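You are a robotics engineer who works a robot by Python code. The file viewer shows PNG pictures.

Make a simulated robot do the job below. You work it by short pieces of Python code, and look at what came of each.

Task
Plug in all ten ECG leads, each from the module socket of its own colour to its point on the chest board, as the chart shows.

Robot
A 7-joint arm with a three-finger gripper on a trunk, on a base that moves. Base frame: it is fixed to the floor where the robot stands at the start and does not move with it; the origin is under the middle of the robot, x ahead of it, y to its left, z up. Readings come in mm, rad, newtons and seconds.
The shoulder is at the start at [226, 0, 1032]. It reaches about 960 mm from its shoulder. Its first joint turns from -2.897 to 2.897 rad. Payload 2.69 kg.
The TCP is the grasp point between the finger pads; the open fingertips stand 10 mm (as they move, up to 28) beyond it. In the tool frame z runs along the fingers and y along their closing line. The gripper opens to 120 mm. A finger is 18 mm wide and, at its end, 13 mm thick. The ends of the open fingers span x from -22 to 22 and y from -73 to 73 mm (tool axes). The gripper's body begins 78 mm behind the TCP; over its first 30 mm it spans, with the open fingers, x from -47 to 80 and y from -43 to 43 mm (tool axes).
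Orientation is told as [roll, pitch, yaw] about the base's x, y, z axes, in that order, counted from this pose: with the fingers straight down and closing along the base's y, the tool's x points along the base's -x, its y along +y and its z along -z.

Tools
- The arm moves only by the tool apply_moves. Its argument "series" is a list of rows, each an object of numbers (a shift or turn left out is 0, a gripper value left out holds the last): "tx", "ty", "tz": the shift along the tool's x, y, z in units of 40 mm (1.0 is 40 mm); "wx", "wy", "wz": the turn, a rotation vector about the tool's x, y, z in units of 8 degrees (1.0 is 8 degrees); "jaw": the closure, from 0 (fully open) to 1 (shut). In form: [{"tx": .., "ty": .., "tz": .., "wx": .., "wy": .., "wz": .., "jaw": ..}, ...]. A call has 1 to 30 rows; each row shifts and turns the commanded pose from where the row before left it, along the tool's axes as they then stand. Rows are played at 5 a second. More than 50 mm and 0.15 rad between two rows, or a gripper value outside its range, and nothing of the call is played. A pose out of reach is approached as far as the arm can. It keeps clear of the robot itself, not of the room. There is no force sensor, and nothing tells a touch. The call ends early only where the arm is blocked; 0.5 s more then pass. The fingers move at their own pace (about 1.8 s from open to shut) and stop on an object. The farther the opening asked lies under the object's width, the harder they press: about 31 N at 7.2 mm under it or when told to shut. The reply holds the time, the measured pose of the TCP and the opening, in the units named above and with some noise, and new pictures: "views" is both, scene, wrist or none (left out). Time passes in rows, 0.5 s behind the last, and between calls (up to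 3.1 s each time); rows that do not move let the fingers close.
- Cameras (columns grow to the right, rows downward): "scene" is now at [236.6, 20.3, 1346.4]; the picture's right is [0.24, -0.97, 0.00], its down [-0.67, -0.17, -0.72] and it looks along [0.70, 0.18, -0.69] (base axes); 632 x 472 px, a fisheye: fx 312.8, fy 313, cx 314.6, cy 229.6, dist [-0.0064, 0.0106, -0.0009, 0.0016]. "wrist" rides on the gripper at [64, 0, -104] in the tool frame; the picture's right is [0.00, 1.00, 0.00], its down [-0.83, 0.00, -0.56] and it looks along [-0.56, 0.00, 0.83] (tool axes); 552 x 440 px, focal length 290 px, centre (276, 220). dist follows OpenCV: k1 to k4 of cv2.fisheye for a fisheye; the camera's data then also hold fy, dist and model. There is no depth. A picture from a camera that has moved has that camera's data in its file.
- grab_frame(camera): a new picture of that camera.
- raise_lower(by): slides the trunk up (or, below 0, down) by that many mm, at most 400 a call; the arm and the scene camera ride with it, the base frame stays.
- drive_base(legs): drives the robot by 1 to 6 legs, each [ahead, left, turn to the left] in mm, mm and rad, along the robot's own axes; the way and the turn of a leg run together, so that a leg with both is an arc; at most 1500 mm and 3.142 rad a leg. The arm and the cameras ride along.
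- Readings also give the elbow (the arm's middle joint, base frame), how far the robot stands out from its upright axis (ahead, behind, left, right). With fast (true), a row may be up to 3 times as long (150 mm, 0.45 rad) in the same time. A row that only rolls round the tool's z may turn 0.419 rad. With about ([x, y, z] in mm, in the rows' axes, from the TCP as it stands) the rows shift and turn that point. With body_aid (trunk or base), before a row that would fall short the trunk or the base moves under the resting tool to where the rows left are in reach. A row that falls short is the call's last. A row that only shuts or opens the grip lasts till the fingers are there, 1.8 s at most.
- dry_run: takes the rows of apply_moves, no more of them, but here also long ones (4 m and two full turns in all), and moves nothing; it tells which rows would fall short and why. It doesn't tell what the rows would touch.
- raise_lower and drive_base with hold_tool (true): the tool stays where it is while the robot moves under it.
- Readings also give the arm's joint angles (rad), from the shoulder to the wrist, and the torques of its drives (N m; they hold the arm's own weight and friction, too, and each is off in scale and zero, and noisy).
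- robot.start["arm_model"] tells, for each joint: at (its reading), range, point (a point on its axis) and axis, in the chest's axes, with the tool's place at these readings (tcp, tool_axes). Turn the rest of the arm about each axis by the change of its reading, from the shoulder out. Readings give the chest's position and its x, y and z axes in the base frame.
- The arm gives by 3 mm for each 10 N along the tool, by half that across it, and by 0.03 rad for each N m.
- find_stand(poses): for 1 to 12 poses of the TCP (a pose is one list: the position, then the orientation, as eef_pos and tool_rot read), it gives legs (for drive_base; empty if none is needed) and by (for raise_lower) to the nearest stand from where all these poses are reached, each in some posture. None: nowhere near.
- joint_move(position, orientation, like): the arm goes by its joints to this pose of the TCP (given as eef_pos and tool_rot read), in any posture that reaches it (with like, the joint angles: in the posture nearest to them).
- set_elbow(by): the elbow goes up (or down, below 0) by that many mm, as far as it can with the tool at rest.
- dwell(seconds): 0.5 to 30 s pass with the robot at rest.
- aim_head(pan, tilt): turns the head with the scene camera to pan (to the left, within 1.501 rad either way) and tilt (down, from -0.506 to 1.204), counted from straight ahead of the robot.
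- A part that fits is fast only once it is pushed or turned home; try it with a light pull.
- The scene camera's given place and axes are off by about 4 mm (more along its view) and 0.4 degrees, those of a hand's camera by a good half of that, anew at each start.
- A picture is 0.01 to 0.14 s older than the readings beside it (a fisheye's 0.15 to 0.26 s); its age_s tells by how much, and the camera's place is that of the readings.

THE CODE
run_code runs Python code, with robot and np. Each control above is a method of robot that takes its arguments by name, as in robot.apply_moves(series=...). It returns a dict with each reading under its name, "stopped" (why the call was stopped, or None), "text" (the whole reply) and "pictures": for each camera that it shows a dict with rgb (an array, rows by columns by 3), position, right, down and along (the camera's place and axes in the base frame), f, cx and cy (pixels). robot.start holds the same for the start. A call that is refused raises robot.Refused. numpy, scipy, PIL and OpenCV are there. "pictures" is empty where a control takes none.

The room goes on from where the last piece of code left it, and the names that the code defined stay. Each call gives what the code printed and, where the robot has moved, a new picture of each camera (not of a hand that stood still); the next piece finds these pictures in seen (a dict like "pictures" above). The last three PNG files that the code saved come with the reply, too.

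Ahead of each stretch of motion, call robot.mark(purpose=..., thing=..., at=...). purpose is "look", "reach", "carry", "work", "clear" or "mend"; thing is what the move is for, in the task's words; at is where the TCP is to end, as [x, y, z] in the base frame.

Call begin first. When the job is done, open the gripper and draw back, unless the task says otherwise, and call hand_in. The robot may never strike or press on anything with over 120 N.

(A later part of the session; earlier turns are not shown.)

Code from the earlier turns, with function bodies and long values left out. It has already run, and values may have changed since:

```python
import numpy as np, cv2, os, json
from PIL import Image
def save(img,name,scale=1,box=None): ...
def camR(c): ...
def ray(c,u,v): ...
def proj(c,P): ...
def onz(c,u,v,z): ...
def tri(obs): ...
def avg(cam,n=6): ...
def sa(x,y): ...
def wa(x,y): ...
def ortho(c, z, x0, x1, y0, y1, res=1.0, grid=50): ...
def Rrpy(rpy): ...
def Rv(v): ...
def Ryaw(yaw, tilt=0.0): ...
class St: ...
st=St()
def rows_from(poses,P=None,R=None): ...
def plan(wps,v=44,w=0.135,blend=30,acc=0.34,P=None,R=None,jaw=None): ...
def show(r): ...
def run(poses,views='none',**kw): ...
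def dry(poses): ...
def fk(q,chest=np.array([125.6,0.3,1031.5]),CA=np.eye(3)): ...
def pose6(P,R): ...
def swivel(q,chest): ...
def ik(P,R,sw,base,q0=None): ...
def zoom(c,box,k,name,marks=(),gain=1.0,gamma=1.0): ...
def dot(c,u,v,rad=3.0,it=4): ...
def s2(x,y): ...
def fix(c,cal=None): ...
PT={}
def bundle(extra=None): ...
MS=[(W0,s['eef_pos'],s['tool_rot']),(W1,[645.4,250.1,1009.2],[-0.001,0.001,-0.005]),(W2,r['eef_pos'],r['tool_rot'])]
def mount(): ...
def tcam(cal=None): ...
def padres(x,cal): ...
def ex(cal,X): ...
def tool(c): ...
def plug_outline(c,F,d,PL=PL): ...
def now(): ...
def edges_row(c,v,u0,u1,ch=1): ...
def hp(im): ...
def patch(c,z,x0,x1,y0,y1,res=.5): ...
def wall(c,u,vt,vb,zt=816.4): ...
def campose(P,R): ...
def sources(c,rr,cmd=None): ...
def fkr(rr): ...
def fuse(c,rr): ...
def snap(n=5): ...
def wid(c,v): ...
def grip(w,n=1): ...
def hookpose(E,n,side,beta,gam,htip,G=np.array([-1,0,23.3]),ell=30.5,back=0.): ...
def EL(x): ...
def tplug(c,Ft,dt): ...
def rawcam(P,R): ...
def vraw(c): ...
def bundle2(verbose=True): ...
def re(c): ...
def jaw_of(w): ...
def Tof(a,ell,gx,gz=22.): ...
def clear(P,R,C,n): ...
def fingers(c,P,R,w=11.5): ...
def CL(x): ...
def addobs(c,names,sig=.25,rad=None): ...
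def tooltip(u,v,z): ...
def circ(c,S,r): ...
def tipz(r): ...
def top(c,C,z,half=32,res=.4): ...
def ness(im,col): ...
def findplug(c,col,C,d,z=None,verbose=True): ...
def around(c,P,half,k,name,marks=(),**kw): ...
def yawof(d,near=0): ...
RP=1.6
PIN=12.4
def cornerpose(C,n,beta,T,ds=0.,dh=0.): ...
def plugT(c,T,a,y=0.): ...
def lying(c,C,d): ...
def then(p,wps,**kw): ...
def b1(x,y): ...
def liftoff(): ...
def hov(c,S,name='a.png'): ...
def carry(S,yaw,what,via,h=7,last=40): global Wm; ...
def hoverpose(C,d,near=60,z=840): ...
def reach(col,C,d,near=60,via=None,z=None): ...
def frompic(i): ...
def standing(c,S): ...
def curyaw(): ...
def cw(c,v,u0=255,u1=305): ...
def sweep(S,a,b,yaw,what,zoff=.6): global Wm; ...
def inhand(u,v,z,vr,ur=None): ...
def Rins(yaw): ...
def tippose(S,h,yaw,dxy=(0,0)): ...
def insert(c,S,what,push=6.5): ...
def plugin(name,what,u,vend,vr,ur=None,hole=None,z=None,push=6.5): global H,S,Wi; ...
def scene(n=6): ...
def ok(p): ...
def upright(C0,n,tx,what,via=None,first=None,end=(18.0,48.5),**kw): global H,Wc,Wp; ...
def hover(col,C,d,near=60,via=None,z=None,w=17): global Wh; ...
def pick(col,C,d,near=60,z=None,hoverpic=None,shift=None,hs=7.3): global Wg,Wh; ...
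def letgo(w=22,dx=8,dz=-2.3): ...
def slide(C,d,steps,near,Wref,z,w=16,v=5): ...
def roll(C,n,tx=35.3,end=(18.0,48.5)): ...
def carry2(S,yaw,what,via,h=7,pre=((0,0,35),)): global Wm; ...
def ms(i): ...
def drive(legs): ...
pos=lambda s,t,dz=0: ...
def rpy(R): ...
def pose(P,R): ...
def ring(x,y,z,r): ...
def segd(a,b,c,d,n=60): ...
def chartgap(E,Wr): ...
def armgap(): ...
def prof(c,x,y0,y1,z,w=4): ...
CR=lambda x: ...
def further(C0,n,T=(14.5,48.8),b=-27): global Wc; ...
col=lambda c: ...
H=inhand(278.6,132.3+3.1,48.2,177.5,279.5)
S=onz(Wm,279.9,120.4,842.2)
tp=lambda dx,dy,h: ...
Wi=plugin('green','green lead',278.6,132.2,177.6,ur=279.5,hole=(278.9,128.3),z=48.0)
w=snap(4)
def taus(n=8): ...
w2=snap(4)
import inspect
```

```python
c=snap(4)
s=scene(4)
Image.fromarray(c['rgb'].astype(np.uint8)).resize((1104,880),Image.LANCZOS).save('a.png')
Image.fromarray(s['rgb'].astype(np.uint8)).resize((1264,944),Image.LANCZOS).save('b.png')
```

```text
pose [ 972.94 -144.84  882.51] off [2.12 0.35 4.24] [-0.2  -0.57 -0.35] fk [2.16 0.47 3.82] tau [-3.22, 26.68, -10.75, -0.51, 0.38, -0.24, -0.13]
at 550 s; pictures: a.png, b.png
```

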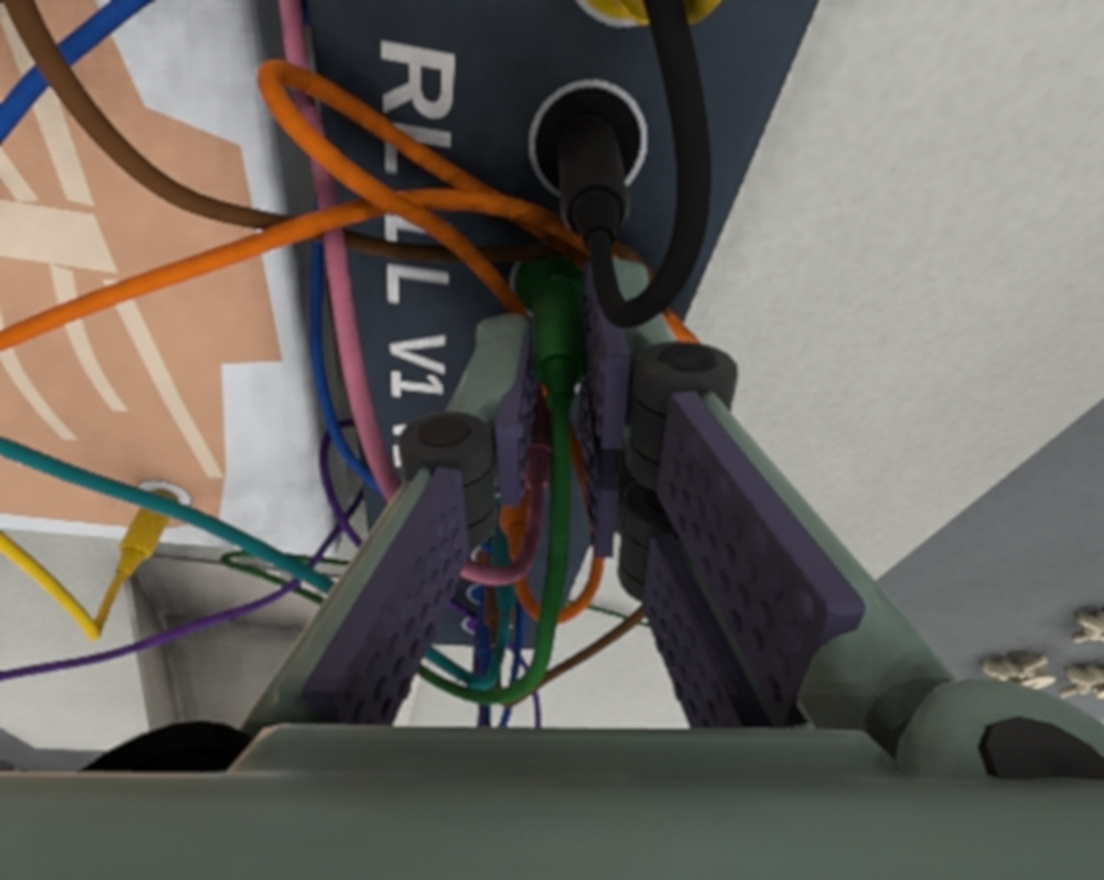

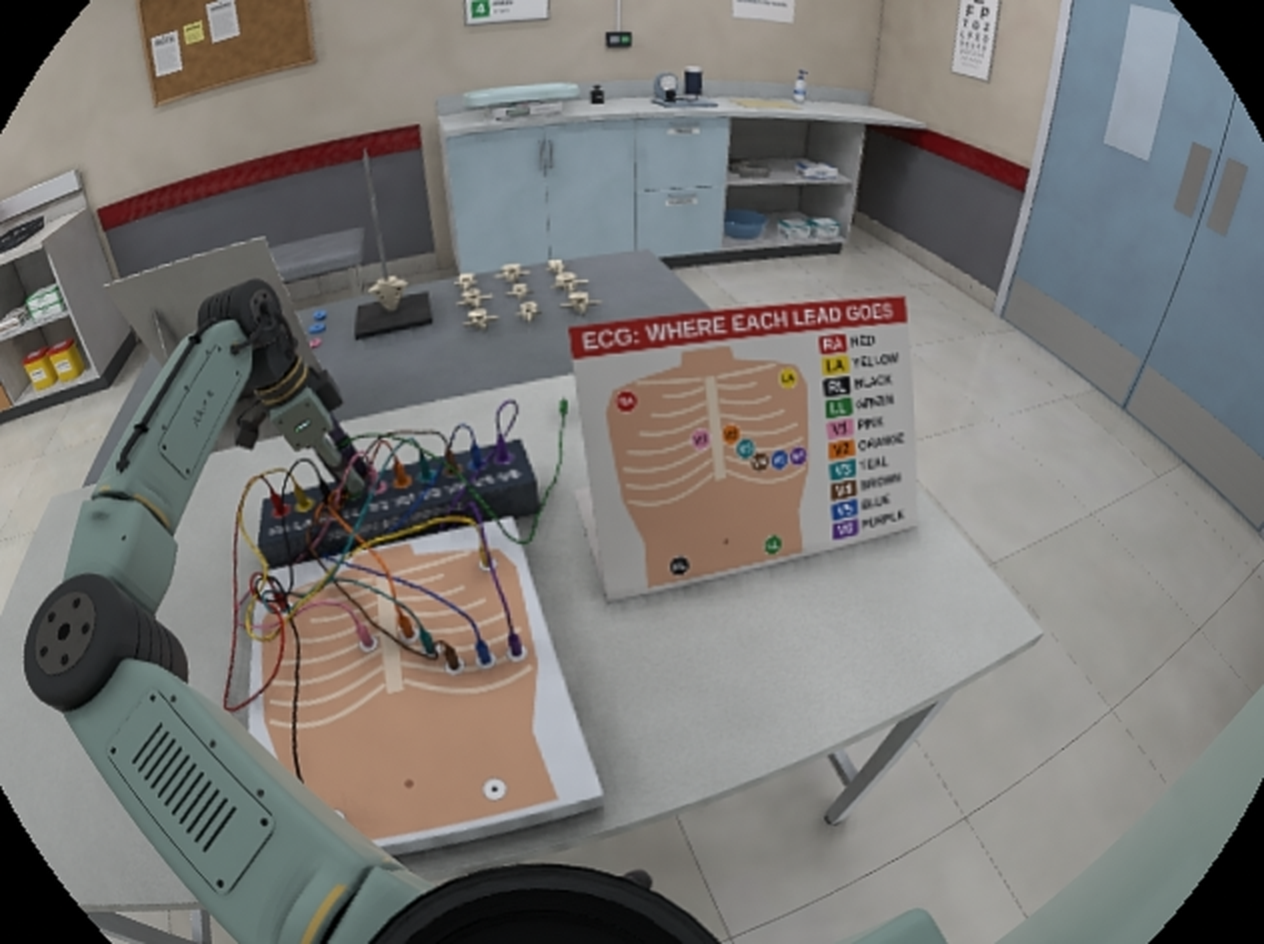

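```python
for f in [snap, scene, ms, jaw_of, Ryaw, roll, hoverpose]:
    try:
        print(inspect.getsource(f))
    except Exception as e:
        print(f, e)
import dis
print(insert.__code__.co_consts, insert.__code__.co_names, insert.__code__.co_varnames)
for P_,R_,r in st.log[-8:]:
    print(np.round(P_,1), r['eef_pos'], r['grip_width'], r['clock'], [k for k in r.keys() if 'torq' in k and 0], r.get('joint torques', None))
print(list(st.last.keys()))
Image.fromarray(np.concatenate([zoom(c,(235,100,345,215),8,None,gamma=0.55)],1)).save('a.png')
```

```text
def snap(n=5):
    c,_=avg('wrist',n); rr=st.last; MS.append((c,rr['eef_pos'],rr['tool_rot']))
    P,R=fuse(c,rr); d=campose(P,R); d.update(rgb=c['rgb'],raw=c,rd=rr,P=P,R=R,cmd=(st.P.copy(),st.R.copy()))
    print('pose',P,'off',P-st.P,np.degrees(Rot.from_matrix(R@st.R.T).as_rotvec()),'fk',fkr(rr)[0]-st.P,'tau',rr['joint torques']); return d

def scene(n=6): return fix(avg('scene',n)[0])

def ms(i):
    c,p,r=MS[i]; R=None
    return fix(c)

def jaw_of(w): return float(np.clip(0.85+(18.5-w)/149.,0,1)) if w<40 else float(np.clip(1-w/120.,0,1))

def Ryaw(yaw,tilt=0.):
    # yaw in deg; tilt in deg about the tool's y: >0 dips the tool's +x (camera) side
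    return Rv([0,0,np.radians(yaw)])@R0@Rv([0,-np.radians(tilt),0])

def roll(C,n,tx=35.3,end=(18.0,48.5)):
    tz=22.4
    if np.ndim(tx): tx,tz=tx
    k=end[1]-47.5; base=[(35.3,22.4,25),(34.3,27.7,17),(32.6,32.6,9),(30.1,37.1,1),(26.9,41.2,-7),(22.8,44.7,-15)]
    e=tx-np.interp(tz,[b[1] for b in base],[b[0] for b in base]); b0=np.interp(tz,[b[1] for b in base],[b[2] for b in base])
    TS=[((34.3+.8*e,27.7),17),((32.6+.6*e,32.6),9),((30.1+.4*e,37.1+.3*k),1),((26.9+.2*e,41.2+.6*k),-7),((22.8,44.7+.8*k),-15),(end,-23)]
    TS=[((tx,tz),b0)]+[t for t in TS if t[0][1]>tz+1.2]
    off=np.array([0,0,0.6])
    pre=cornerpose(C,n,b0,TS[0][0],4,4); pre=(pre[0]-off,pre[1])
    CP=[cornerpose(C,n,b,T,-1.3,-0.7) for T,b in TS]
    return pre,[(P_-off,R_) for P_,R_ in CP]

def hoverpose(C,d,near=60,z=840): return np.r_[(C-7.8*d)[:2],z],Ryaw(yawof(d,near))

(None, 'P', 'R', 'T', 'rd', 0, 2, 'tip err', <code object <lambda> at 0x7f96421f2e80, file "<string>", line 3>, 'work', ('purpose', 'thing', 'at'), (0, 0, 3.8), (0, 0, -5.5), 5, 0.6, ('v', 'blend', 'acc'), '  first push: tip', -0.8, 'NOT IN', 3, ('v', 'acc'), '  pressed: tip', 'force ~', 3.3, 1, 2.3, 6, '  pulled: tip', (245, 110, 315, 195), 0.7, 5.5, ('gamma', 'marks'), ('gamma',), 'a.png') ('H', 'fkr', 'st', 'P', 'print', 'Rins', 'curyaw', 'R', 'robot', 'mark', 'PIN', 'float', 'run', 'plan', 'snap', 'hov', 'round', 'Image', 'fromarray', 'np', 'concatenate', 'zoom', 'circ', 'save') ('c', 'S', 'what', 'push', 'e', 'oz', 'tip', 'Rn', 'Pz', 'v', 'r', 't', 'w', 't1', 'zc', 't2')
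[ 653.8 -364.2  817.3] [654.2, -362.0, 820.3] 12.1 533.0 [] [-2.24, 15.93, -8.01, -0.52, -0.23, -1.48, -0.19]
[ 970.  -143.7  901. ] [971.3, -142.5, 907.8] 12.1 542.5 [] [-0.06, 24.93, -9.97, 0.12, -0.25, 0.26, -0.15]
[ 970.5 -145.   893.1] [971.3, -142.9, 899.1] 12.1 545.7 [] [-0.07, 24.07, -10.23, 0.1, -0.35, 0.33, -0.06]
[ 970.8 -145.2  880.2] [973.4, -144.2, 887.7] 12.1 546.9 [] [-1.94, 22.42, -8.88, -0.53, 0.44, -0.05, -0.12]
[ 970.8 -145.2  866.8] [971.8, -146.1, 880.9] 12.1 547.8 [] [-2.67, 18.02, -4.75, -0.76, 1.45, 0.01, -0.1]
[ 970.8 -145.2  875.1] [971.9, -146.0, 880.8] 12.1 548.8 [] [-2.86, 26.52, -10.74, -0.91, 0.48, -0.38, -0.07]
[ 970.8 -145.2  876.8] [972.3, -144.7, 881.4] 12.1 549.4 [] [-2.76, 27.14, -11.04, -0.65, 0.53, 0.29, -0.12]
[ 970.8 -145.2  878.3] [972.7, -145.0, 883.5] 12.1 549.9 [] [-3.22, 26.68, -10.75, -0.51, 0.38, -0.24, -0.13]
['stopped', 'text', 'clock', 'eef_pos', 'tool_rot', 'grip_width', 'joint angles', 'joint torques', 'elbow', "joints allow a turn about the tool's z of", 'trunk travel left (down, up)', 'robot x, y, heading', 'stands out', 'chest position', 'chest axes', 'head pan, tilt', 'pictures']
at 550 s; pictures: a.png
```

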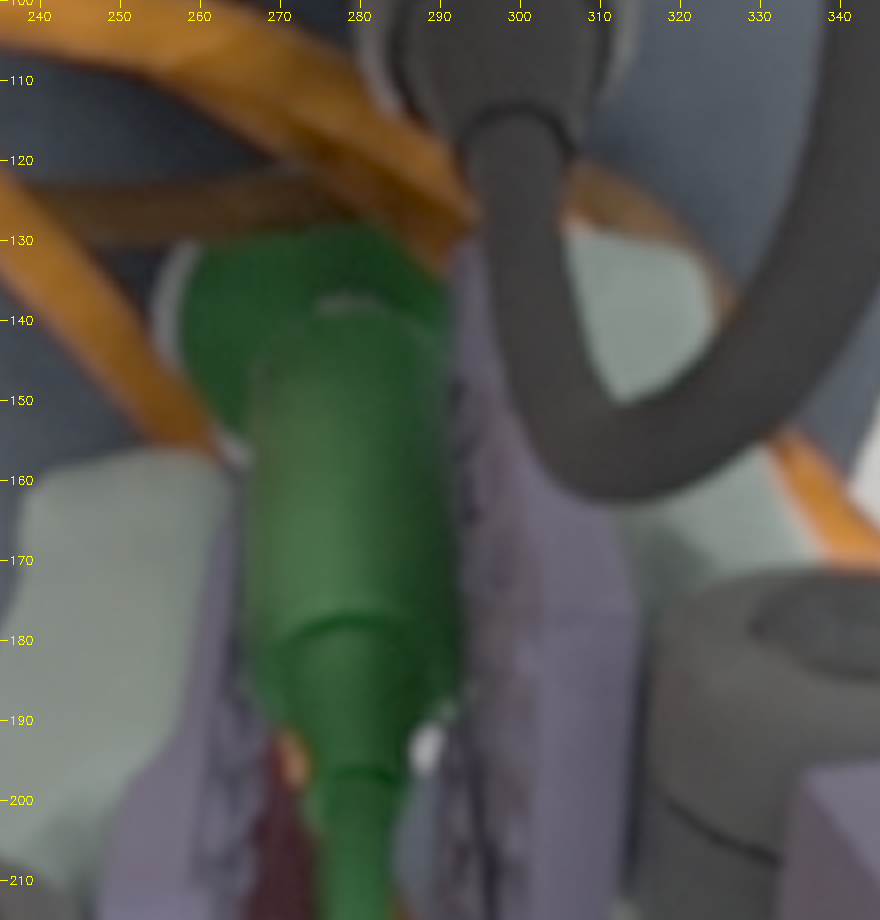

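```python
S=np.array(S,float); print(S, PIN, RP)
c0=c
P1=st.P+[0.9,-1.0,-1.0]
robot.mark(purpose='mend',thing='green lead',at=[973.,-145.,886.])
r=run([(P1,st.R,1.0),(P1,st.R,jaw_of(16.5))])
c=snap(4)
Image.fromarray(np.concatenate([zoom(c0,(245,110,315,215),7,None,gamma=0.55),zoom(c,(245,110,315,215),7,None,gamma=0.55,marks=[proj(c,S)])],1)).save('a.png')
```

```text
[ 972.96 -143.12  842.2 ] 12.4 1.6
t 550.6 eef [ 974.4 -143.3  883.6] err [2.69 2.89 6.34] roterr(deg) [ 0.22 -0.69 -0.39] w 16.1 q [-0.85  1.62  1.4   1.18 -1.75 -1.61  1.04] elb [613.2, -1.7, 1049.1] 
pose [ 974.85 -143.8   883.93] off [3.14 2.4  6.67] [ 0.18 -0.71 -0.39] fk [3.29 2.42 6.77] tau [-0.17, 24.89, -9.69, 0.61, -0.17, 0.41, -0.14]
at 551 s; pictures: scene, wrist, a.png
```

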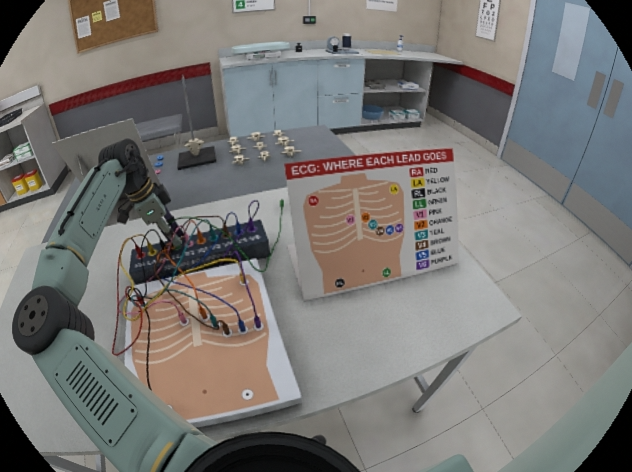

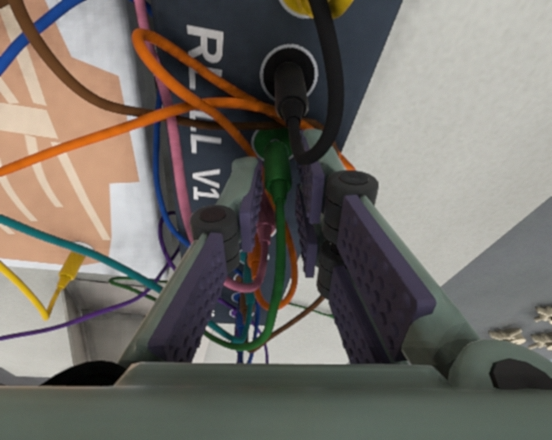

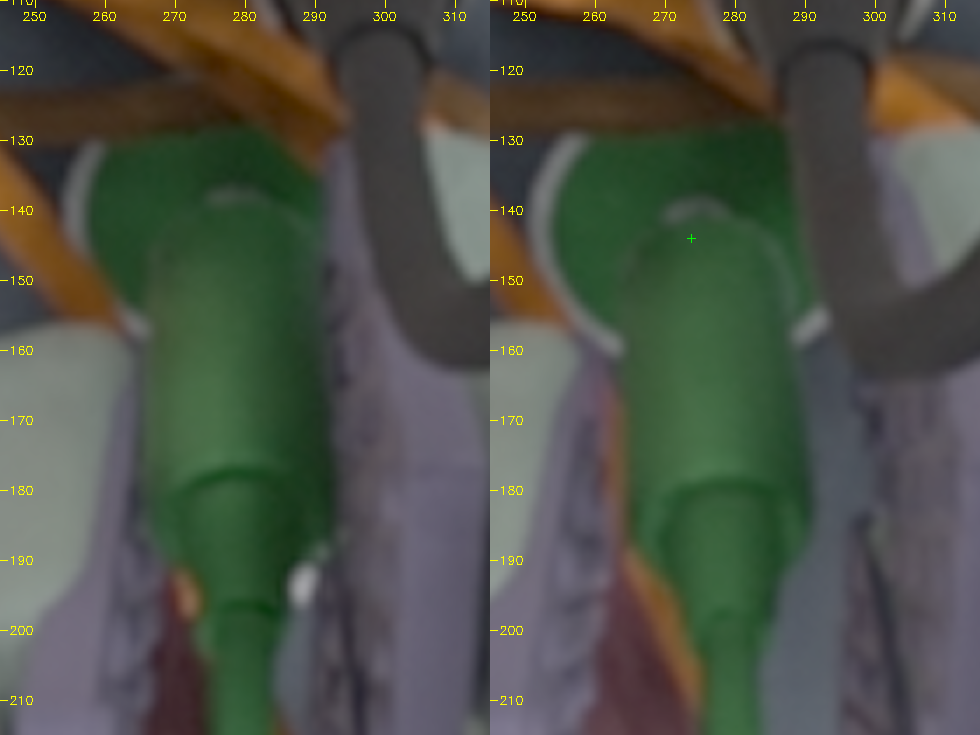

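```python
c1=c
P2=st.P+[-1.3,0.3,4.5]
r=run([((st.P+P2)/2,st.R,st.jaw),(P2,st.R,st.jaw),(P2,st.R,st.jaw),(P2,st.R,1.0)])
c=snap(4)
Image.fromarray(np.concatenate([zoom(c1,(245,110,315,215),7,None,gamma=0.55),zoom(c,(245,110,315,215),7,None,gamma=0.55,marks=[proj(c,S)])],1)).save('a.png')
```

```text
t 551.9 eef [ 972.7 -143.7  889.4] err [2.29 2.19 7.64] roterr(deg) [ 0.3  -0.79 -0.37] w 12.2 q [-0.85  1.62  1.39  1.19 -1.76 -1.61  1.03] elb [616.0, -2.3, 1051.7] 
pose [ 972.79 -143.57  888.99] off [2.38 2.32 7.22] [ 0.27 -0.75 -0.3 ] fk [2.5  2.94 6.64] tau [-0.35, 24.08, -10.2, 0.16, -0.33, 0.27, -0.1]
at 552 s; pictures: scene, wrist, a.png
```

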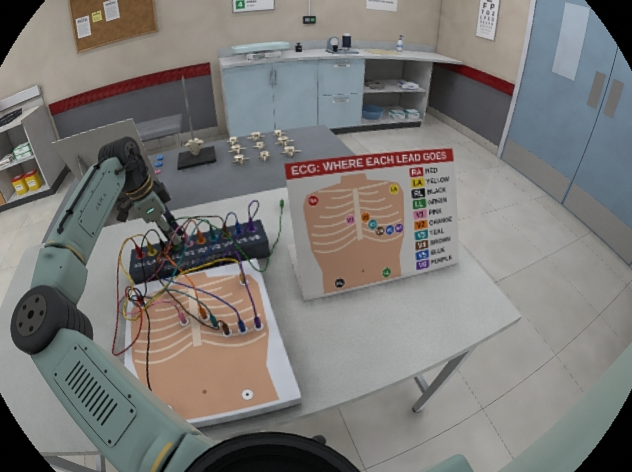

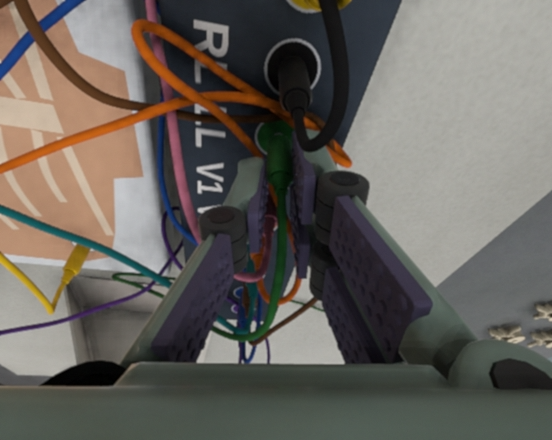

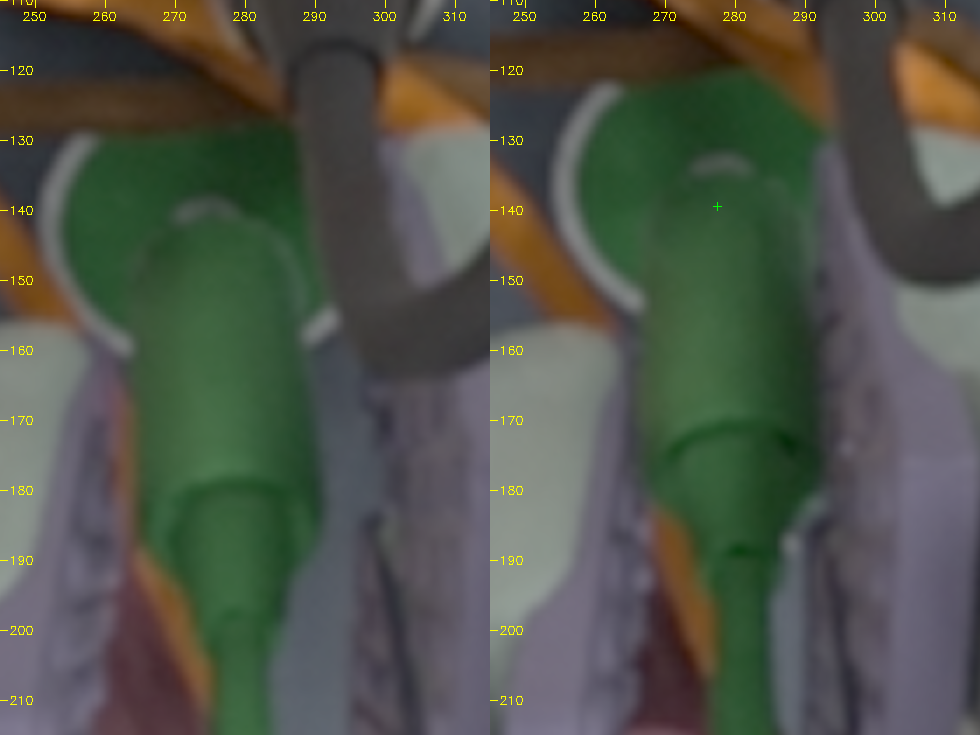

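```python
c2=c
P3=st.P.copy(); P3[2]=868.5
robot.mark(purpose='work',thing='green lead',at=[973.,-144.,883.5])
r=run(plan([(P3,None)],v=4,blend=0,acc=.6))
c=snap(4)
Image.fromarray(np.concatenate([zoom(c2,(245,110,315,215),7,None,gamma=0.55),zoom(c,(245,110,315,215),7,None,gamma=0.55,marks=[proj(c,S)])],1)).save('a.png')
```

```text
t 553.2 eef [ 971.4 -144.   881.6] err [ 0.99  1.89 13.1 ] roterr(deg) [ 0.32 -0.96 -0.38] w 12.2 q [-0.85  1.61  1.39  1.2  -1.74 -1.6   1.03] elb [614.8, -0.3, 1042.1] 
pose [ 972.34 -144.6   881.42] off [ 1.93  1.29 12.92] [ 0.36 -1.03 -0.34] fk [ 2.83  1.65 12.72] tau [-1.33, 17.24, -5.75, 0.21, 0.5, -0.08, -0.14]
at 553 s; pictures: scene, wrist, a.png
```

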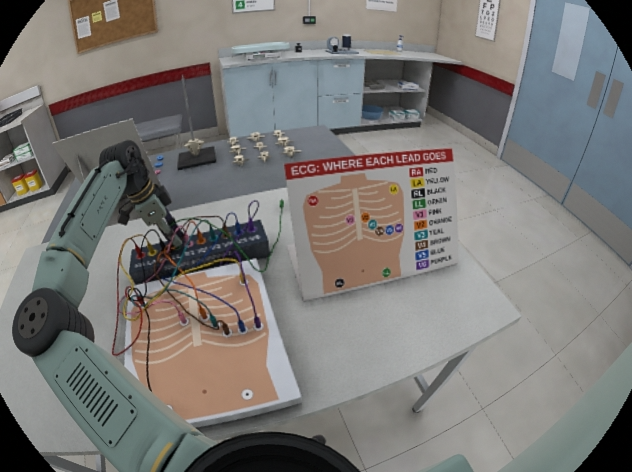

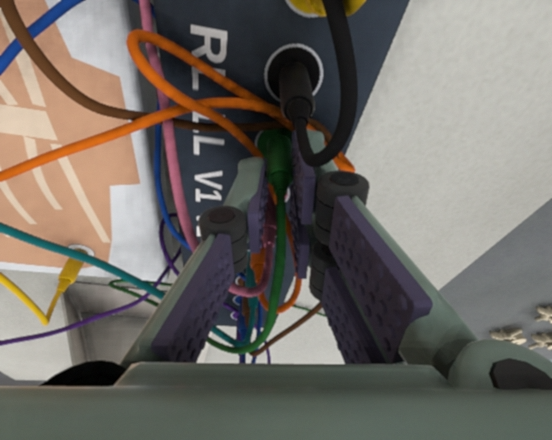

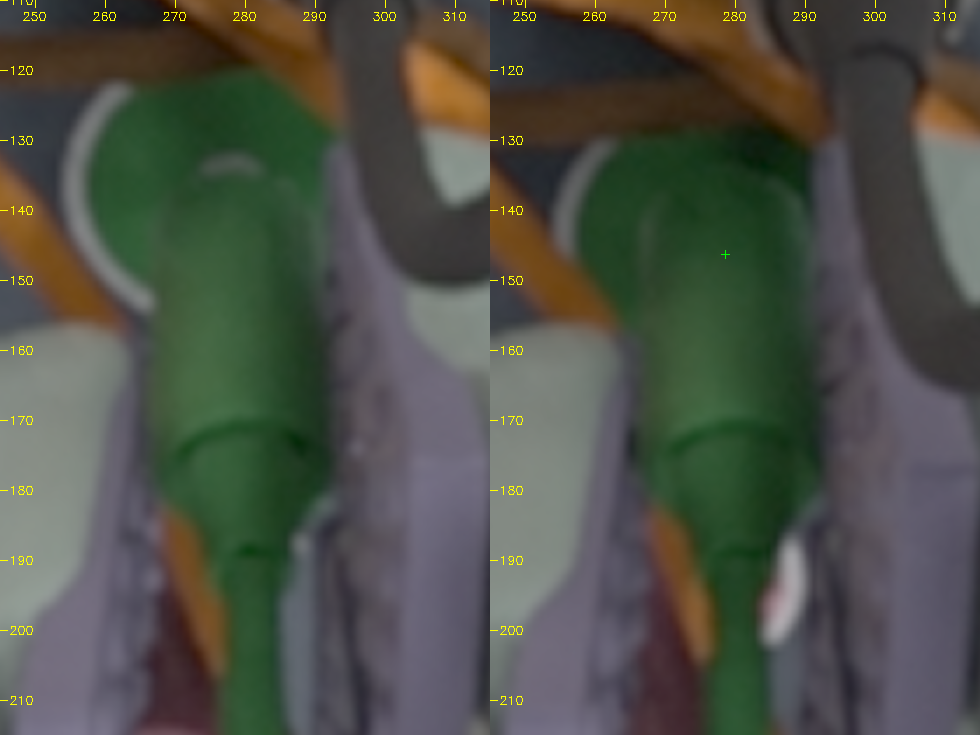

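```python
c3=c
P4=st.P.copy(); P4[2]=878.3
r=run(plan([(P4,None)],v=4,blend=0,acc=.6))
c=snap(4)
Image.fromarray(np.concatenate([zoom(c3,(245,110,315,215),7,None,gamma=0.55),zoom(c,(245,110,315,215),7,None,gamma=0.55,marks=[proj(c,S)])],1)).save('a.png')
```

```text
t 554.3 eef [ 971.5 -144.   881.6] err [1.09 1.89 3.3 ] roterr(deg) [ 0.28 -0.68 -0.28] w 12.2 q [-0.85  1.61  1.39  1.2  -1.74 -1.61  1.03] elb [614.8, -0.3, 1042.1] 
pose [ 971.93 -144.64  881.79] off [1.51 1.26 3.49] [ 0.3  -0.82 -0.36] fk [1.4  1.03 3.47] tau [-0.95, 27.19, -12.4, -0.09, -0.5, -0.39, -0.12]
at 554 s; pictures: scene, wrist, a.png
```

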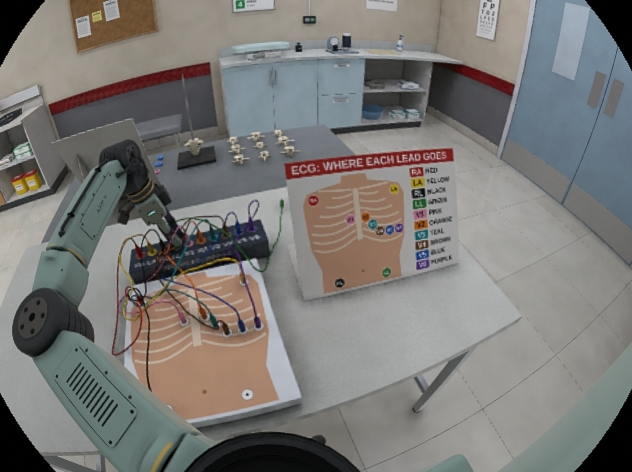

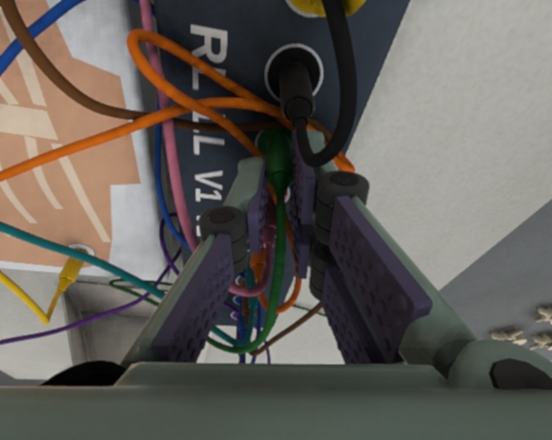

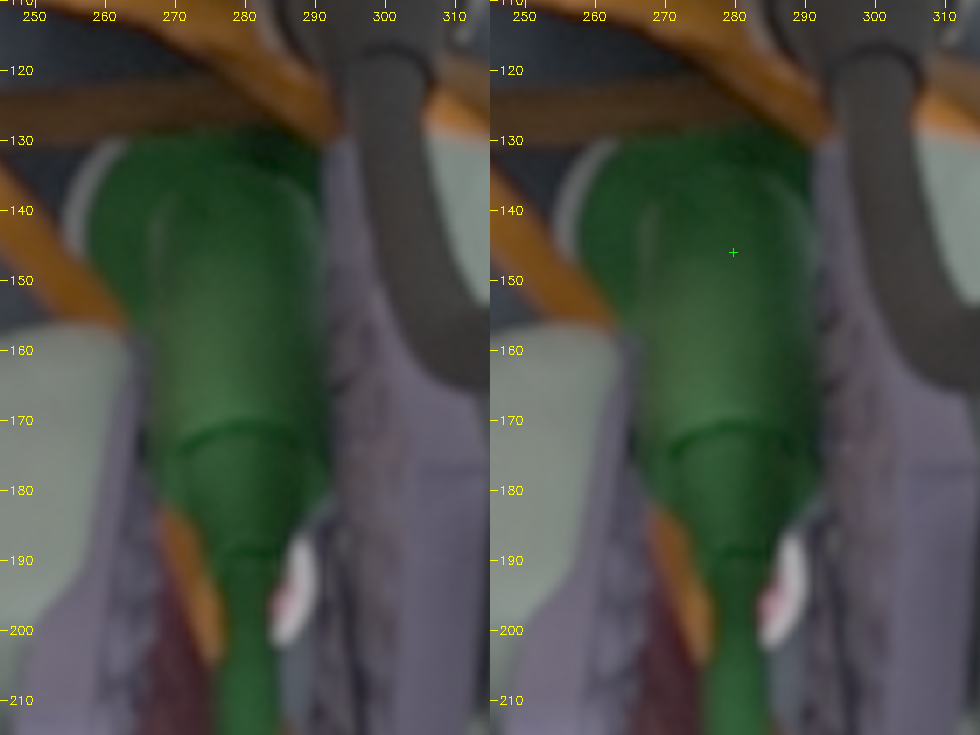

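```python
def jac(r):
    q=np.array(r['joint angles']); C=np.array(r['chest position']); A=np.array(r['chest axes']).T
    P0=fk(q,C,A)[0]; J=[]
    for i in range(7):
        dq=q.copy(); dq[i]+=1e-4; J.append((fk(dq,C,A)[0]-P0)/1e-4/1000)
    return np.array(J)
L=st.log
for i in range(3,len(L)):
    dz=L[i][0]-L[i-1][0]; dz0=L[i-1][0]-L[i-2][0]
    if 6<dz[2]<12 and np.linalg.norm(dz[:2])<.5 and dz0[2]<-5 and L[i][2]['grip_width']<13.5:
        r=L[i][2]; J=jac(r)
        hv=L[i-3][2] if np.linalg.norm(L[i-3][0]-L[i][0])<30 else L[i-2][2]
        def F(a,b): return np.linalg.lstsq(J[:4],(np.array(a['joint torques'])-np.array(b['joint torques']))[:4],rcond=None)[0]
        print(r['clock'],np.round(r['eef_pos']),'dz cmd',round(dz[2],1),'rise',round(r['eef_pos'][2]-L[i-1][2]['eef_pos'][2],1),'Fpress',F(L[i-1][2],hv).round(1),'Fpull',F(r,hv).round(1))
```

```text
61.8 [ 971. -341.  880.] dz cmd 8.9 rise 0.0 Fpress [ -2.8   0.1 -13.6] Fpull [ 0.5 -0.1  3.2]
80.8 [ 706. -258.  855.] dz cmd 8.2 rise 0.0 Fpress [  0.3   0.  -17.7] Fpull [-0.2  0.9  3.9]
103.5 [ 973. -308.  880.] dz cmd 8.2 rise 0.0 Fpress [  4.5  -1.9 -13.5] Fpull [3.6 0.5 4.2]
122.5 [ 705. -229.  853.] dz cmd 6.7 rise 0.0 Fpress [  1.4  -1.1 -20.6] Fpull [-0.5 -0.3  0.2]
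144.9 [ 972. -303.  879.] dz cmd 7.8 rise 0.0 Fpress [ -0.2  -1.4 -17.2] Fpull [-1.3  1.3 -1.1]
183.2 [ 974. -281.  881.] dz cmd 8.2 rise 0.0 Fpress [  1.7  -0.7 -14. ] Fpull [-1.8  1.1  4.2]
220.3 [ 759. -145.  853.] dz cmd 6.3 rise 0.1 Fpress [  0.1   0.2 -13.9] Fpull [-0.2  2.2  0.5]
237.7 [ 972. -172.  878.] dz cmd 6.2 rise 0.0 Fpress [  1.9  -3.4 -15. ] Fpull [ 1.4 -2.2 -2.9]
264.6 [ 760. -187.  852.] dz cmd 7.5 rise 0.0 Fpress [  1.1  -1.2 -17.2] Fpull [1.5 2.5 7.9]
297.2 [ 972. -209.  880.] dz cmd 10.8 rise 0.1 Fpress [  5.3  -4.  -16.1] Fpull [-5.8  1.5  7.2]
319.9 [974. -45. 879.] dz cmd 7.7 rise 0.0 Fpress [  2.8  -4.6 -15.8] Fpull [-3.1 -4.4  1.1]
338.2 [835. -42. 854.] dz cmd 7.6 rise 0.1 Fpress [  2.2  -3.1 -14. ] Fpull [-1.4 -0.1  8.7]
364.8 [972. -76. 879.] dz cmd 7.0 rise 0.0 Fpress [  2.7  -1.7 -16.2] Fpull [-0.2 -2.4 -0.9]
387.0 [ 972. -107.  880.] dz cmd 7.5 rise 0.0 Fpress [  0.8  -1.7 -15.4] Fpull [-1.3  1.5 -0.2]
409.6 [575. -84. 854.] dz cmd 7.4 rise 0.0 Fpress [  1.1   0.7 -15.1] Fpull [1.1 2.  4.1]
443.6 [ 828. -288.  853.] dz cmd 7.7 rise -0.2 Fpress [-2.4 -4.6 -9. ] Fpull [-3.9 -0.2  8.3]
477.9 [ 734. -205.  851.] dz cmd 7.0 rise 0.0 Fpress [ -1.   -5.6 -10.6] Fpull [-1.8 -4.   8.3]
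509.4 [ 973. -242.  878.] dz cmd 9.8 rise 0.1 Fpress [  6.6  -1.4 -15.2] Fpull [3.  1.8 7.1]
548.8 [ 972. -146.  881.] dz cmd 8.2 rise -0.1 Fpress [ -3.    3.6 -12.2] Fpull [-2.7  4.2  4.1]
554.3 [ 972. -144.  882.] dz cmd 9.8 rise 0.0 Fpress [ -0.3   1.  -13.3] Fpull [2.4 1.3 5. ]
at 554 s; pictures: none, as the robot has not moved
```

```python
def F(a,b):
    J=jac(a); return np.linalg.lstsq(J[:4],(np.array(a['joint torques'])-np.array(b['joint torques']))[:4],rcond=None)[0]
for i in range(3,len(L)):
    dz0=L[i][0]-L[i-1][0]
    if dz0[2]<-3 and np.linalg.norm(dz0[:2])<2.5 and L[i][2]['grip_width']<13.5 and L[i][2]['eef_pos'][2]-L[i][0][2]>5 and 845<L[i][2]['eef_pos'][2]<886 and i+1<len(L) and L[i+1][0][2]>L[i][0][2]:
        k=i
        while np.linalg.norm(L[k-1][0]-L[i][0])<32 and L[k-1][2]['grip_width']<13.5 and k>i-4: k-=1
        hv=L[k][2]
        print('---',L[i][2]['clock'],np.round(L[i][2]['eef_pos'][:2]))
        for j in range(k,min(i+5,len(L))):
            r=L[j][2]
            print('   ',r['clock'],'cmd z',round(L[j][0][2],1),'z',r['eef_pos'][2],'off',round(r['eef_pos'][2]-L[j][0][2],1),'w',r['grip_width'],'F',F(r,hv).round(1))
            if r['grip_width']>14: break
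```

```text
--- 61.1 [ 971. -340.]
    58.8 cmd z 900.4 z 901.9 off 1.5 w 11.7 F [0. 0. 0.]
    60.0 cmd z 885.2 z 887.7 off 2.5 w 11.7 F [-0.8 -0.5 -3.1]
    61.1 cmd z 871.8 z 880.2 off 8.4 w 11.7 F [ -2.8   0.1 -13.6]
    61.8 cmd z 880.7 z 880.2 off -0.5 w 11.7 F [ 0.5 -0.1  3.2]
    65.7 cmd z 930.0 z 931.2 off 1.2 w 17.2 F [-1.6  0.3  1.6]
--- 79.9 [ 706. -258.]
    76.9 cmd z 874.7 z 875.5 off 0.8 w 11.7 F [0. 0. 0.]
    78.6 cmd z 859.4 z 860.9 off 1.5 w 11.7 F [ 1.1 -0.6 -3.6]
    79.9 cmd z 846.5 z 854.9 off 8.4 w 11.7 F [  0.2   0.  -17.6]
    80.8 cmd z 854.6 z 854.9 off 0.3 w 11.7 F [-0.2  0.9  3.9]
    84.5 cmd z 935.0 z 935.6 off 0.6 w 16.6 F [-22.4  -1.5  19.9]
--- 102.5 [ 973. -308.]
    97.5 cmd z 898.9 z 897.9 off -1.0 w 12.3 F [0. 0. 0.]
    100.5 cmd z 898.9 z 899.1 off 0.2 w 12.3 F [ 4.3 -1.8 -2.5]
    101.6 cmd z 885.5 z 886.0 off 0.5 w 12.3 F [ 7.6 -2.1 -4.4]
    102.5 cmd z 872.6 z 879.6 off 7.0 w 12.3 F [  8.7  -3.7 -16.1]
    103.5 cmd z 880.8 z 879.6 off -1.2 w 12.3 F [ 7.7 -1.3  1.6]
    107.6 cmd z 925.0 z 925.4 off 0.4 w 16.6 F [ 3.1 -1.1 -4.7]
--- 121.8 [ 705. -229.]
    119.0 cmd z 874.5 z 874.9 off 0.4 w 12.0 F [0. 0. 0.]
    120.7 cmd z 860.1 z 860.3 off 0.2 w 12.0 F [-0.6  1.1 -1.5]
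    121.8 cmd z 847.2 z 852.9 off 5.7 w 12.0 F [  1.3  -1.  -20.5]
    122.5 cmd z 853.9 z 852.9 off -1.0 w 12.0 F [-0.5 -0.3  0.2]
    123.2 cmd z 852.6 z 851.1 off -1.5 w 20.6 F [-1.9  1.5  2.5]
--- 144.2 [ 971. -303.]
    138.6 cmd z 900.2 z 900.3 off 0.1 w 11.9 F [0. 0. 0.]
    142.0 cmd z 899.5 z 898.8 off -0.7 w 11.9 F [-0.   0.1  0.5]
    143.2 cmd z 885.8 z 885.7 off -0.1 w 11.9 F [ 0.4 -1.6 -4.4]
    144.2 cmd z 871.9 z 879.1 off 7.2 w 11.9 F [ -0.3  -1.3 -16.7]
    144.9 cmd z 879.7 z 879.1 off -0.6 w 11.9 F [-1.3  1.4 -0.5]
    145.7 cmd z 878.4 z 878.2 off -0.2 w 20.4 F [ 1.4 -1.4 -1.3]
--- 182.4 [ 974. -281.]
    176.8 cmd z 902.1 z 904.4 off 2.3 w 12.0 F [0. 0. 0.]
    178.6 cmd z 884.2 z 893.9 off 9.7 w 12.0 F [  4.7  -2.8 -15. ]
    179.7 cmd z 895.9 z 899.1 off 3.2 w 12.0 F [ 1.2 -1.8 -1.8]
    181.3 cmd z 884.2 z 889.3 off 5.1 w 12.0 F [ 0.6 -1.  -6.3]
    182.4 cmd z 870.8 z 881.1 off 10.3 w 12.0 F [  2.5  -2.4 -15.7]
    183.2 cmd z 879.1 z 881.1 off 2.0 w 12.0 F [-0.6 -0.7  2.4]
    184.1 cmd z 877.8 z 881.9 off 4.1 w 20.6 F [-2.8  1.3  0.2]
--- 219.5 [ 759. -145.]
    217.0 cmd z 875.4 z 877.4 off 2.0 w 12.4 F [0. 0. 0.]
    218.4 cmd z 858.7 z 862.2 off 3.5 w 12.4 F [ 0.6  1.1 -1.3]
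    219.5 cmd z 845.3 z 852.9 off 7.6 w 12.4 F [  0.    0.3 -13.9]
    220.3 cmd z 851.5 z 853.0 off 1.5 w 12.4 F [-0.2  2.2  0.5]
    221.3 cmd z 850.2 z 850.9 off 0.7 w 21.0 F [-2.  -0.2  3.4]
--- 237.1 [ 972. -172.]
    234.4 cmd z 900.9 z 902.2 off 1.3 w 11.8 F [0. 0. 0.]
    236.1 cmd z 883.8 z 887.2 off 3.4 w 11.8 F [ 2.  -1.4 -3.3]
    237.1 cmd z 870.4 z 878.4 off 8.0 w 11.8 F [  1.9  -3.4 -14.9]
    237.7 cmd z 876.6 z 878.4 off 1.8 w 11.8 F [ 1.4 -2.2 -2.9]
    238.2 cmd z 878.0 z 878.4 off 0.4 w 11.8 F [ 3.1 -2.8  1.8]
    238.9 cmd z 875.7 z 878.5 off 2.8 w 20.3 F [-0.4 -0.3 -1.5]
--- 296.4 [ 972. -210.]
    294.1 cmd z 900.6 z 901.5 off 0.9 w 12.0 F [0. 0. 0.]
    295.2 cmd z 886.0 z 888.5 off 2.5 w 12.0 F [-3.2  0.6 -4.4]
    296.4 cmd z 872.6 z 880.2 off 7.6 w 12.0 F [  5.3  -3.9 -16.1]
    297.2 cmd z 883.4 z 880.3 off -3.1 w 12.0 F [-5.8  1.5  7.2]
    297.9 cmd z 880.2 z 883.0 off 2.8 w 20.8 F [ 4.1 -2.8 -3.3]
--- 319.1 [973. -45.]
    316.4 cmd z 901.1 z 903.3 off 2.2 w 11.7 F [0. 0. 0.]
    318.2 cmd z 884.1 z 887.4 off 3.3 w 11.7 F [-0.1 -2.7 -3.6]
    319.1 cmd z 870.7 z 879.0 off 8.3 w 11.7 F [  2.8  -4.6 -15.7]
    319.9 cmd z 878.3 z 879.0 off 0.7 w 11.7 F [-3.1 -4.4  1.1]
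    320.7 cmd z 876.0 z 878.0 off 2.0 w 20.8 F [ 2.4  0.2 -0.9]
--- 337.5 [835. -42.]
    335.3 cmd z 876.0 z 874.1 off -1.9 w 11.7 F [0. 0. 0.]
    336.4 cmd z 862.1 z 863.9 off 1.8 w 11.7 F [-0.8 -1.6 -1.9]
    337.5 cmd z 848.7 z 853.8 off 5.1 w 11.7 F [  2.2  -3.1 -13.9]
    338.2 cmd z 856.3 z 853.9 off -2.4 w 11.7 F [-1.4 -0.1  8.7]
    338.9 cmd z 853.3 z 854.3 off 1.0 w 20.8 F [-2.8 -0.8  2.3]
--- 364.2 [972. -76.]
    361.8 cmd z 900.8 z 902.4 off 1.6 w 12.1 F [0. 0. 0.]
    363.2 cmd z 884.6 z 886.5 off 1.9 w 12.1 F [ 0.7 -0.9 -3.6]
    364.2 cmd z 871.2 z 879.0 off 7.8 w 12.1 F [  2.7  -1.7 -16.2]
    364.8 cmd z 878.3 z 879.0 off 0.7 w 12.1 F [-0.2 -2.4 -0.9]
    365.5 cmd z 876.0 z 877.3 off 1.3 w 20.7 F [ 1.9 -0.3 -1.1]
--- 386.3 [ 972. -107.]
    384.0 cmd z 902.0 z 904.8 off 2.8 w 12.0 F [0. 0. 0.]
    385.4 cmd z 885.2 z 888.0 off 2.8 w 12.0 F [ 5.4  0.9 -3.2]
    386.3 cmd z 871.8 z 879.8 off 8.0 w 12.0 F [  0.9  -1.7 -15.4]
    387.0 cmd z 879.3 z 879.8 off 0.5 w 12.0 F [-1.3  1.5 -0.2]
    387.7 cmd z 877.0 z 877.6 off 0.6 w 20.4 F [-2.9 -0.2  0. ]
--- 408.8 [575. -84.]
    406.6 cmd z 875.8 z 875.9 off 0.1 w 11.8 F [0. 0. 0.]
    407.9 cmd z 861.5 z 860.8 off -0.7 w 11.8 F [-2.8  2.8  2.2]
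    408.8 cmd z 848.1 z 854.1 off 6.0 w 11.8 F [  1.    0.7 -15.1]
    409.6 cmd z 855.5 z 854.1 off -1.4 w 11.8 F [1.1 2.  4.1]
    410.3 cmd z 853.2 z 853.5 off 0.3 w 20.0 F [-3.8  0.7  5. ]
--- 477.1 [ 734. -205.]
    473.9 cmd z 874.9 z 874.9 off 0.0 w 11.8 F [0. 0. 0.]
    476.1 cmd z 859.7 z 861.8 off 2.1 w 11.8 F [-2.2 -3.5 -1.1]
    477.1 cmd z 846.3 z 851.4 off 5.1 w 11.8 F [ -1.   -5.6 -10.5]
    477.9 cmd z 853.3 z 851.4 off -1.9 w 11.8 F [-1.8 -4.   8.3]
    478.7 cmd z 850.7 z 851.9 off 1.2 w 18.5 F [-2.8  1.8 -1. ]
--- 508.6 [ 973. -242.]
    501.4 cmd z 900.8 z 904.2 off 3.4 w 12.0 F [0. 0. 0.]
    506.0 cmd z 894.7 z 897.3 off 2.6 w 12.0 F [-2.6  1.3  2. ]
    507.5 cmd z 883.7 z 888.1 off 4.4 w 12.0 F [-0.7  2.8 -2.7]
    508.6 cmd z 870.3 z 878.1 off 7.8 w 12.0 F [  4.2  -0.1 -13.1]
    509.4 cmd z 880.1 z 878.2 off -1.9 w 12.0 F [0.4 3.1 9.2]
    510.7 cmd z 876.3 z 878.1 off 1.8 w 18.6 F [ 1.  -1.  -1.9]
--- 547.8 [ 972. -146.]
    545.7 cmd z 893.1 z 899.1 off 6.0 w 12.1 F [0. 0. 0.]
    546.9 cmd z 880.2 z 887.7 off 7.5 w 12.1 F [-1.6  2.5 -3. ]
    547.8 cmd z 866.8 z 880.9 off 14.1 w 12.1 F [ -3.    3.6 -12.2]
    548.8 cmd z 875.1 z 880.8 off 5.7 w 12.1 F [-2.7  4.2  4.1]
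    549.4 cmd z 876.8 z 881.4 off 4.6 w 12.1 F [-3.9  3.9  5.4]
    549.9 cmd z 878.3 z 883.5 off 5.2 w 12.1 F [-5.9  4.3  5. ]
    550.6 cmd z 877.3 z 883.6 off 6.3 w 16.1 F [-3.7 -0.1  1.3]
--- 553.2 [ 971. -144.]
    551.9 cmd z 881.8 z 889.4 off 7.6 w 12.2 F [0. 0. 0.]
    553.2 cmd z 868.5 z 881.6 off 13.1 w 12.2 F [ -2.9   0.7 -12.2]
    554.3 cmd z 878.3 z 881.6 off 3.3 w 12.2 F [-0.1  1.   6. ]
at 554 s; pictures: none, as the robot has not moved
```

```python
print(len(MS), {k:np.round(v,1).tolist() for k,v in PT.items()})
times=[61.8,80.8,103.5,122.5,144.9,183.2,220.3,237.7,264.6,297.2,319.9,338.2,364.8,387.0,409.6,443.6,477.9,509.4,548.8,554.3]
for t in times:
    r=[l[2] for l in L if abs(l[2]['clock']-t)<.01][0]
    idx=[i for i,m in enumerate(MS) if np.linalg.norm(np.array(m[1])-r['eef_pos'])<1.2]
    print(t,r['eef_pos'],idx)
```

```text
172 {'LA': [828.8, -287.8, 816.5], 'LL': [570.1, -234.5, 816.5], 'RA': [834.7, -43.8, 816.5], 'RL': [573.9, -84.1, 816.5], 'V1': [760.9, -141.3, 816.5], 'V2': [759.4, -187.1, 816.5], 'V3': [734.0, -206.7, 816.5], 'V4': [708.8, -227.1, 816.5], 'V5': [705.2, -258.9, 816.5], 'V6': [705.2, -290.8, 816.5], 'bbr1': [862.4, 279.1, 787.5], 'bbr2': [876.0, 302.8, 788.9], 'blue': [972.2, -307.0, 842.2], 'bor1': [866.1, 440.0, 790.2], 'bor2': [891.0, 423.3, 789.4], 'bpink1': [741.6, 160.3, 790.3], 'bpink2': [770.2, 156.2, 790.6], 'bred1': [857.2, 112.3, 787.9], 'bred2': [857.8, 144.2, 786.0], 'brown': [972.5, -274.0, 842.2], 'green': [972.6, -142.6, 842.2], 'orange': [973.0, -208.3, 842.2], 'pink': [973.2, -175.2, 842.2], 'pk1': [750.2, 131.1, 783.7], 'pk2': [776.8, 127.1, 784.6], 'pu1': [623.3, 48.7, 787.0], 'purple': [972.3, -340.0, 842.2], 'red': [974.0, -43.0, 842.2], 'teal': [972.1, -240.4, 842.2], 'yellow': [973.7, -76.1, 842.2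], 'black': [971.1, -107.8, 842.7], 'psr': [619.8, 97.6, 786.8], 'psr2': [649.4, 99.8, 787.8], 'waist': [623.1, -38.2, 816.5]}
61.8 [971.0, -340.6, 880.2] [26]
80.8 [705.7, -257.9, 854.9] [32]
103.5 [972.9, -307.6, 879.6] [40]
122.5 [705.1, -229.2, 852.9] [46]
144.9 [971.5, -303.2, 879.1] [53]
183.2 [973.8, -280.6, 881.1] [64]
220.3 [758.9, -144.7, 853.0] [74]
237.7 [971.9, -172.0, 878.4] [80, 81]
264.6 [760.0, -186.8, 851.7] [88]
297.2 [972.5, -209.3, 880.3] [94]
319.9 [973.5, -45.1, 879.0] [101]
338.2 [835.2, -41.7, 853.9] [107]
364.8 [972.1, -75.7, 879.0] [113]
387.0 [972.3, -107.4, 879.8] [119]
409.6 [574.9, -83.6, 854.1] [126]
443.6 [828.4, -287.9, 852.7] [135]
477.9 [734.3, -205.4, 851.4] [145]
509.4 [973.0, -242.1, 878.2] [153]
548.8 [971.9, -146.0, 880.8] [164]
554.3 [971.5, -144.0, 881.6] [165, 170, 171]
at 554 s; pictures: none, as the robot has not moved
```

```python
items=[('purple',26),('V6',32),('blue1 (came out)',40),('V5',46),('blue',53),('brown',64),('V1',74),('pink',81),('V2 *',88),('orange *',94),('red',101),('RA *',107),('yellow',113),('black',119),('RL',126),('LA *',135),('V3 *',145),('teal *',153),('green1 (short)',164),('green2',171)]
tiles=[]
for n,i in items:
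    im=zoom(MS[i][0],(248,112,308,186),5.5,None,gamma=.55); cv2.putText(im,n,(40,395),0,.7,(255,255,255),2); tiles.append(im)
Image.fromarray(np.concatenate([np.concatenate(tiles[0:4],1),np.concatenate(tiles[4:8],1)],0)).save('a.png')
Image.fromarray(np.concatenate([np.concatenate(tiles[8:12],1),np.concatenate(tiles[12:16],1)],0)).save('b.png')
Image.fromarray(np.concatenate(tiles[16:20],1)).save('c.png')
```

```text
at 554 s; pictures: a.png, b.png, c.png
```

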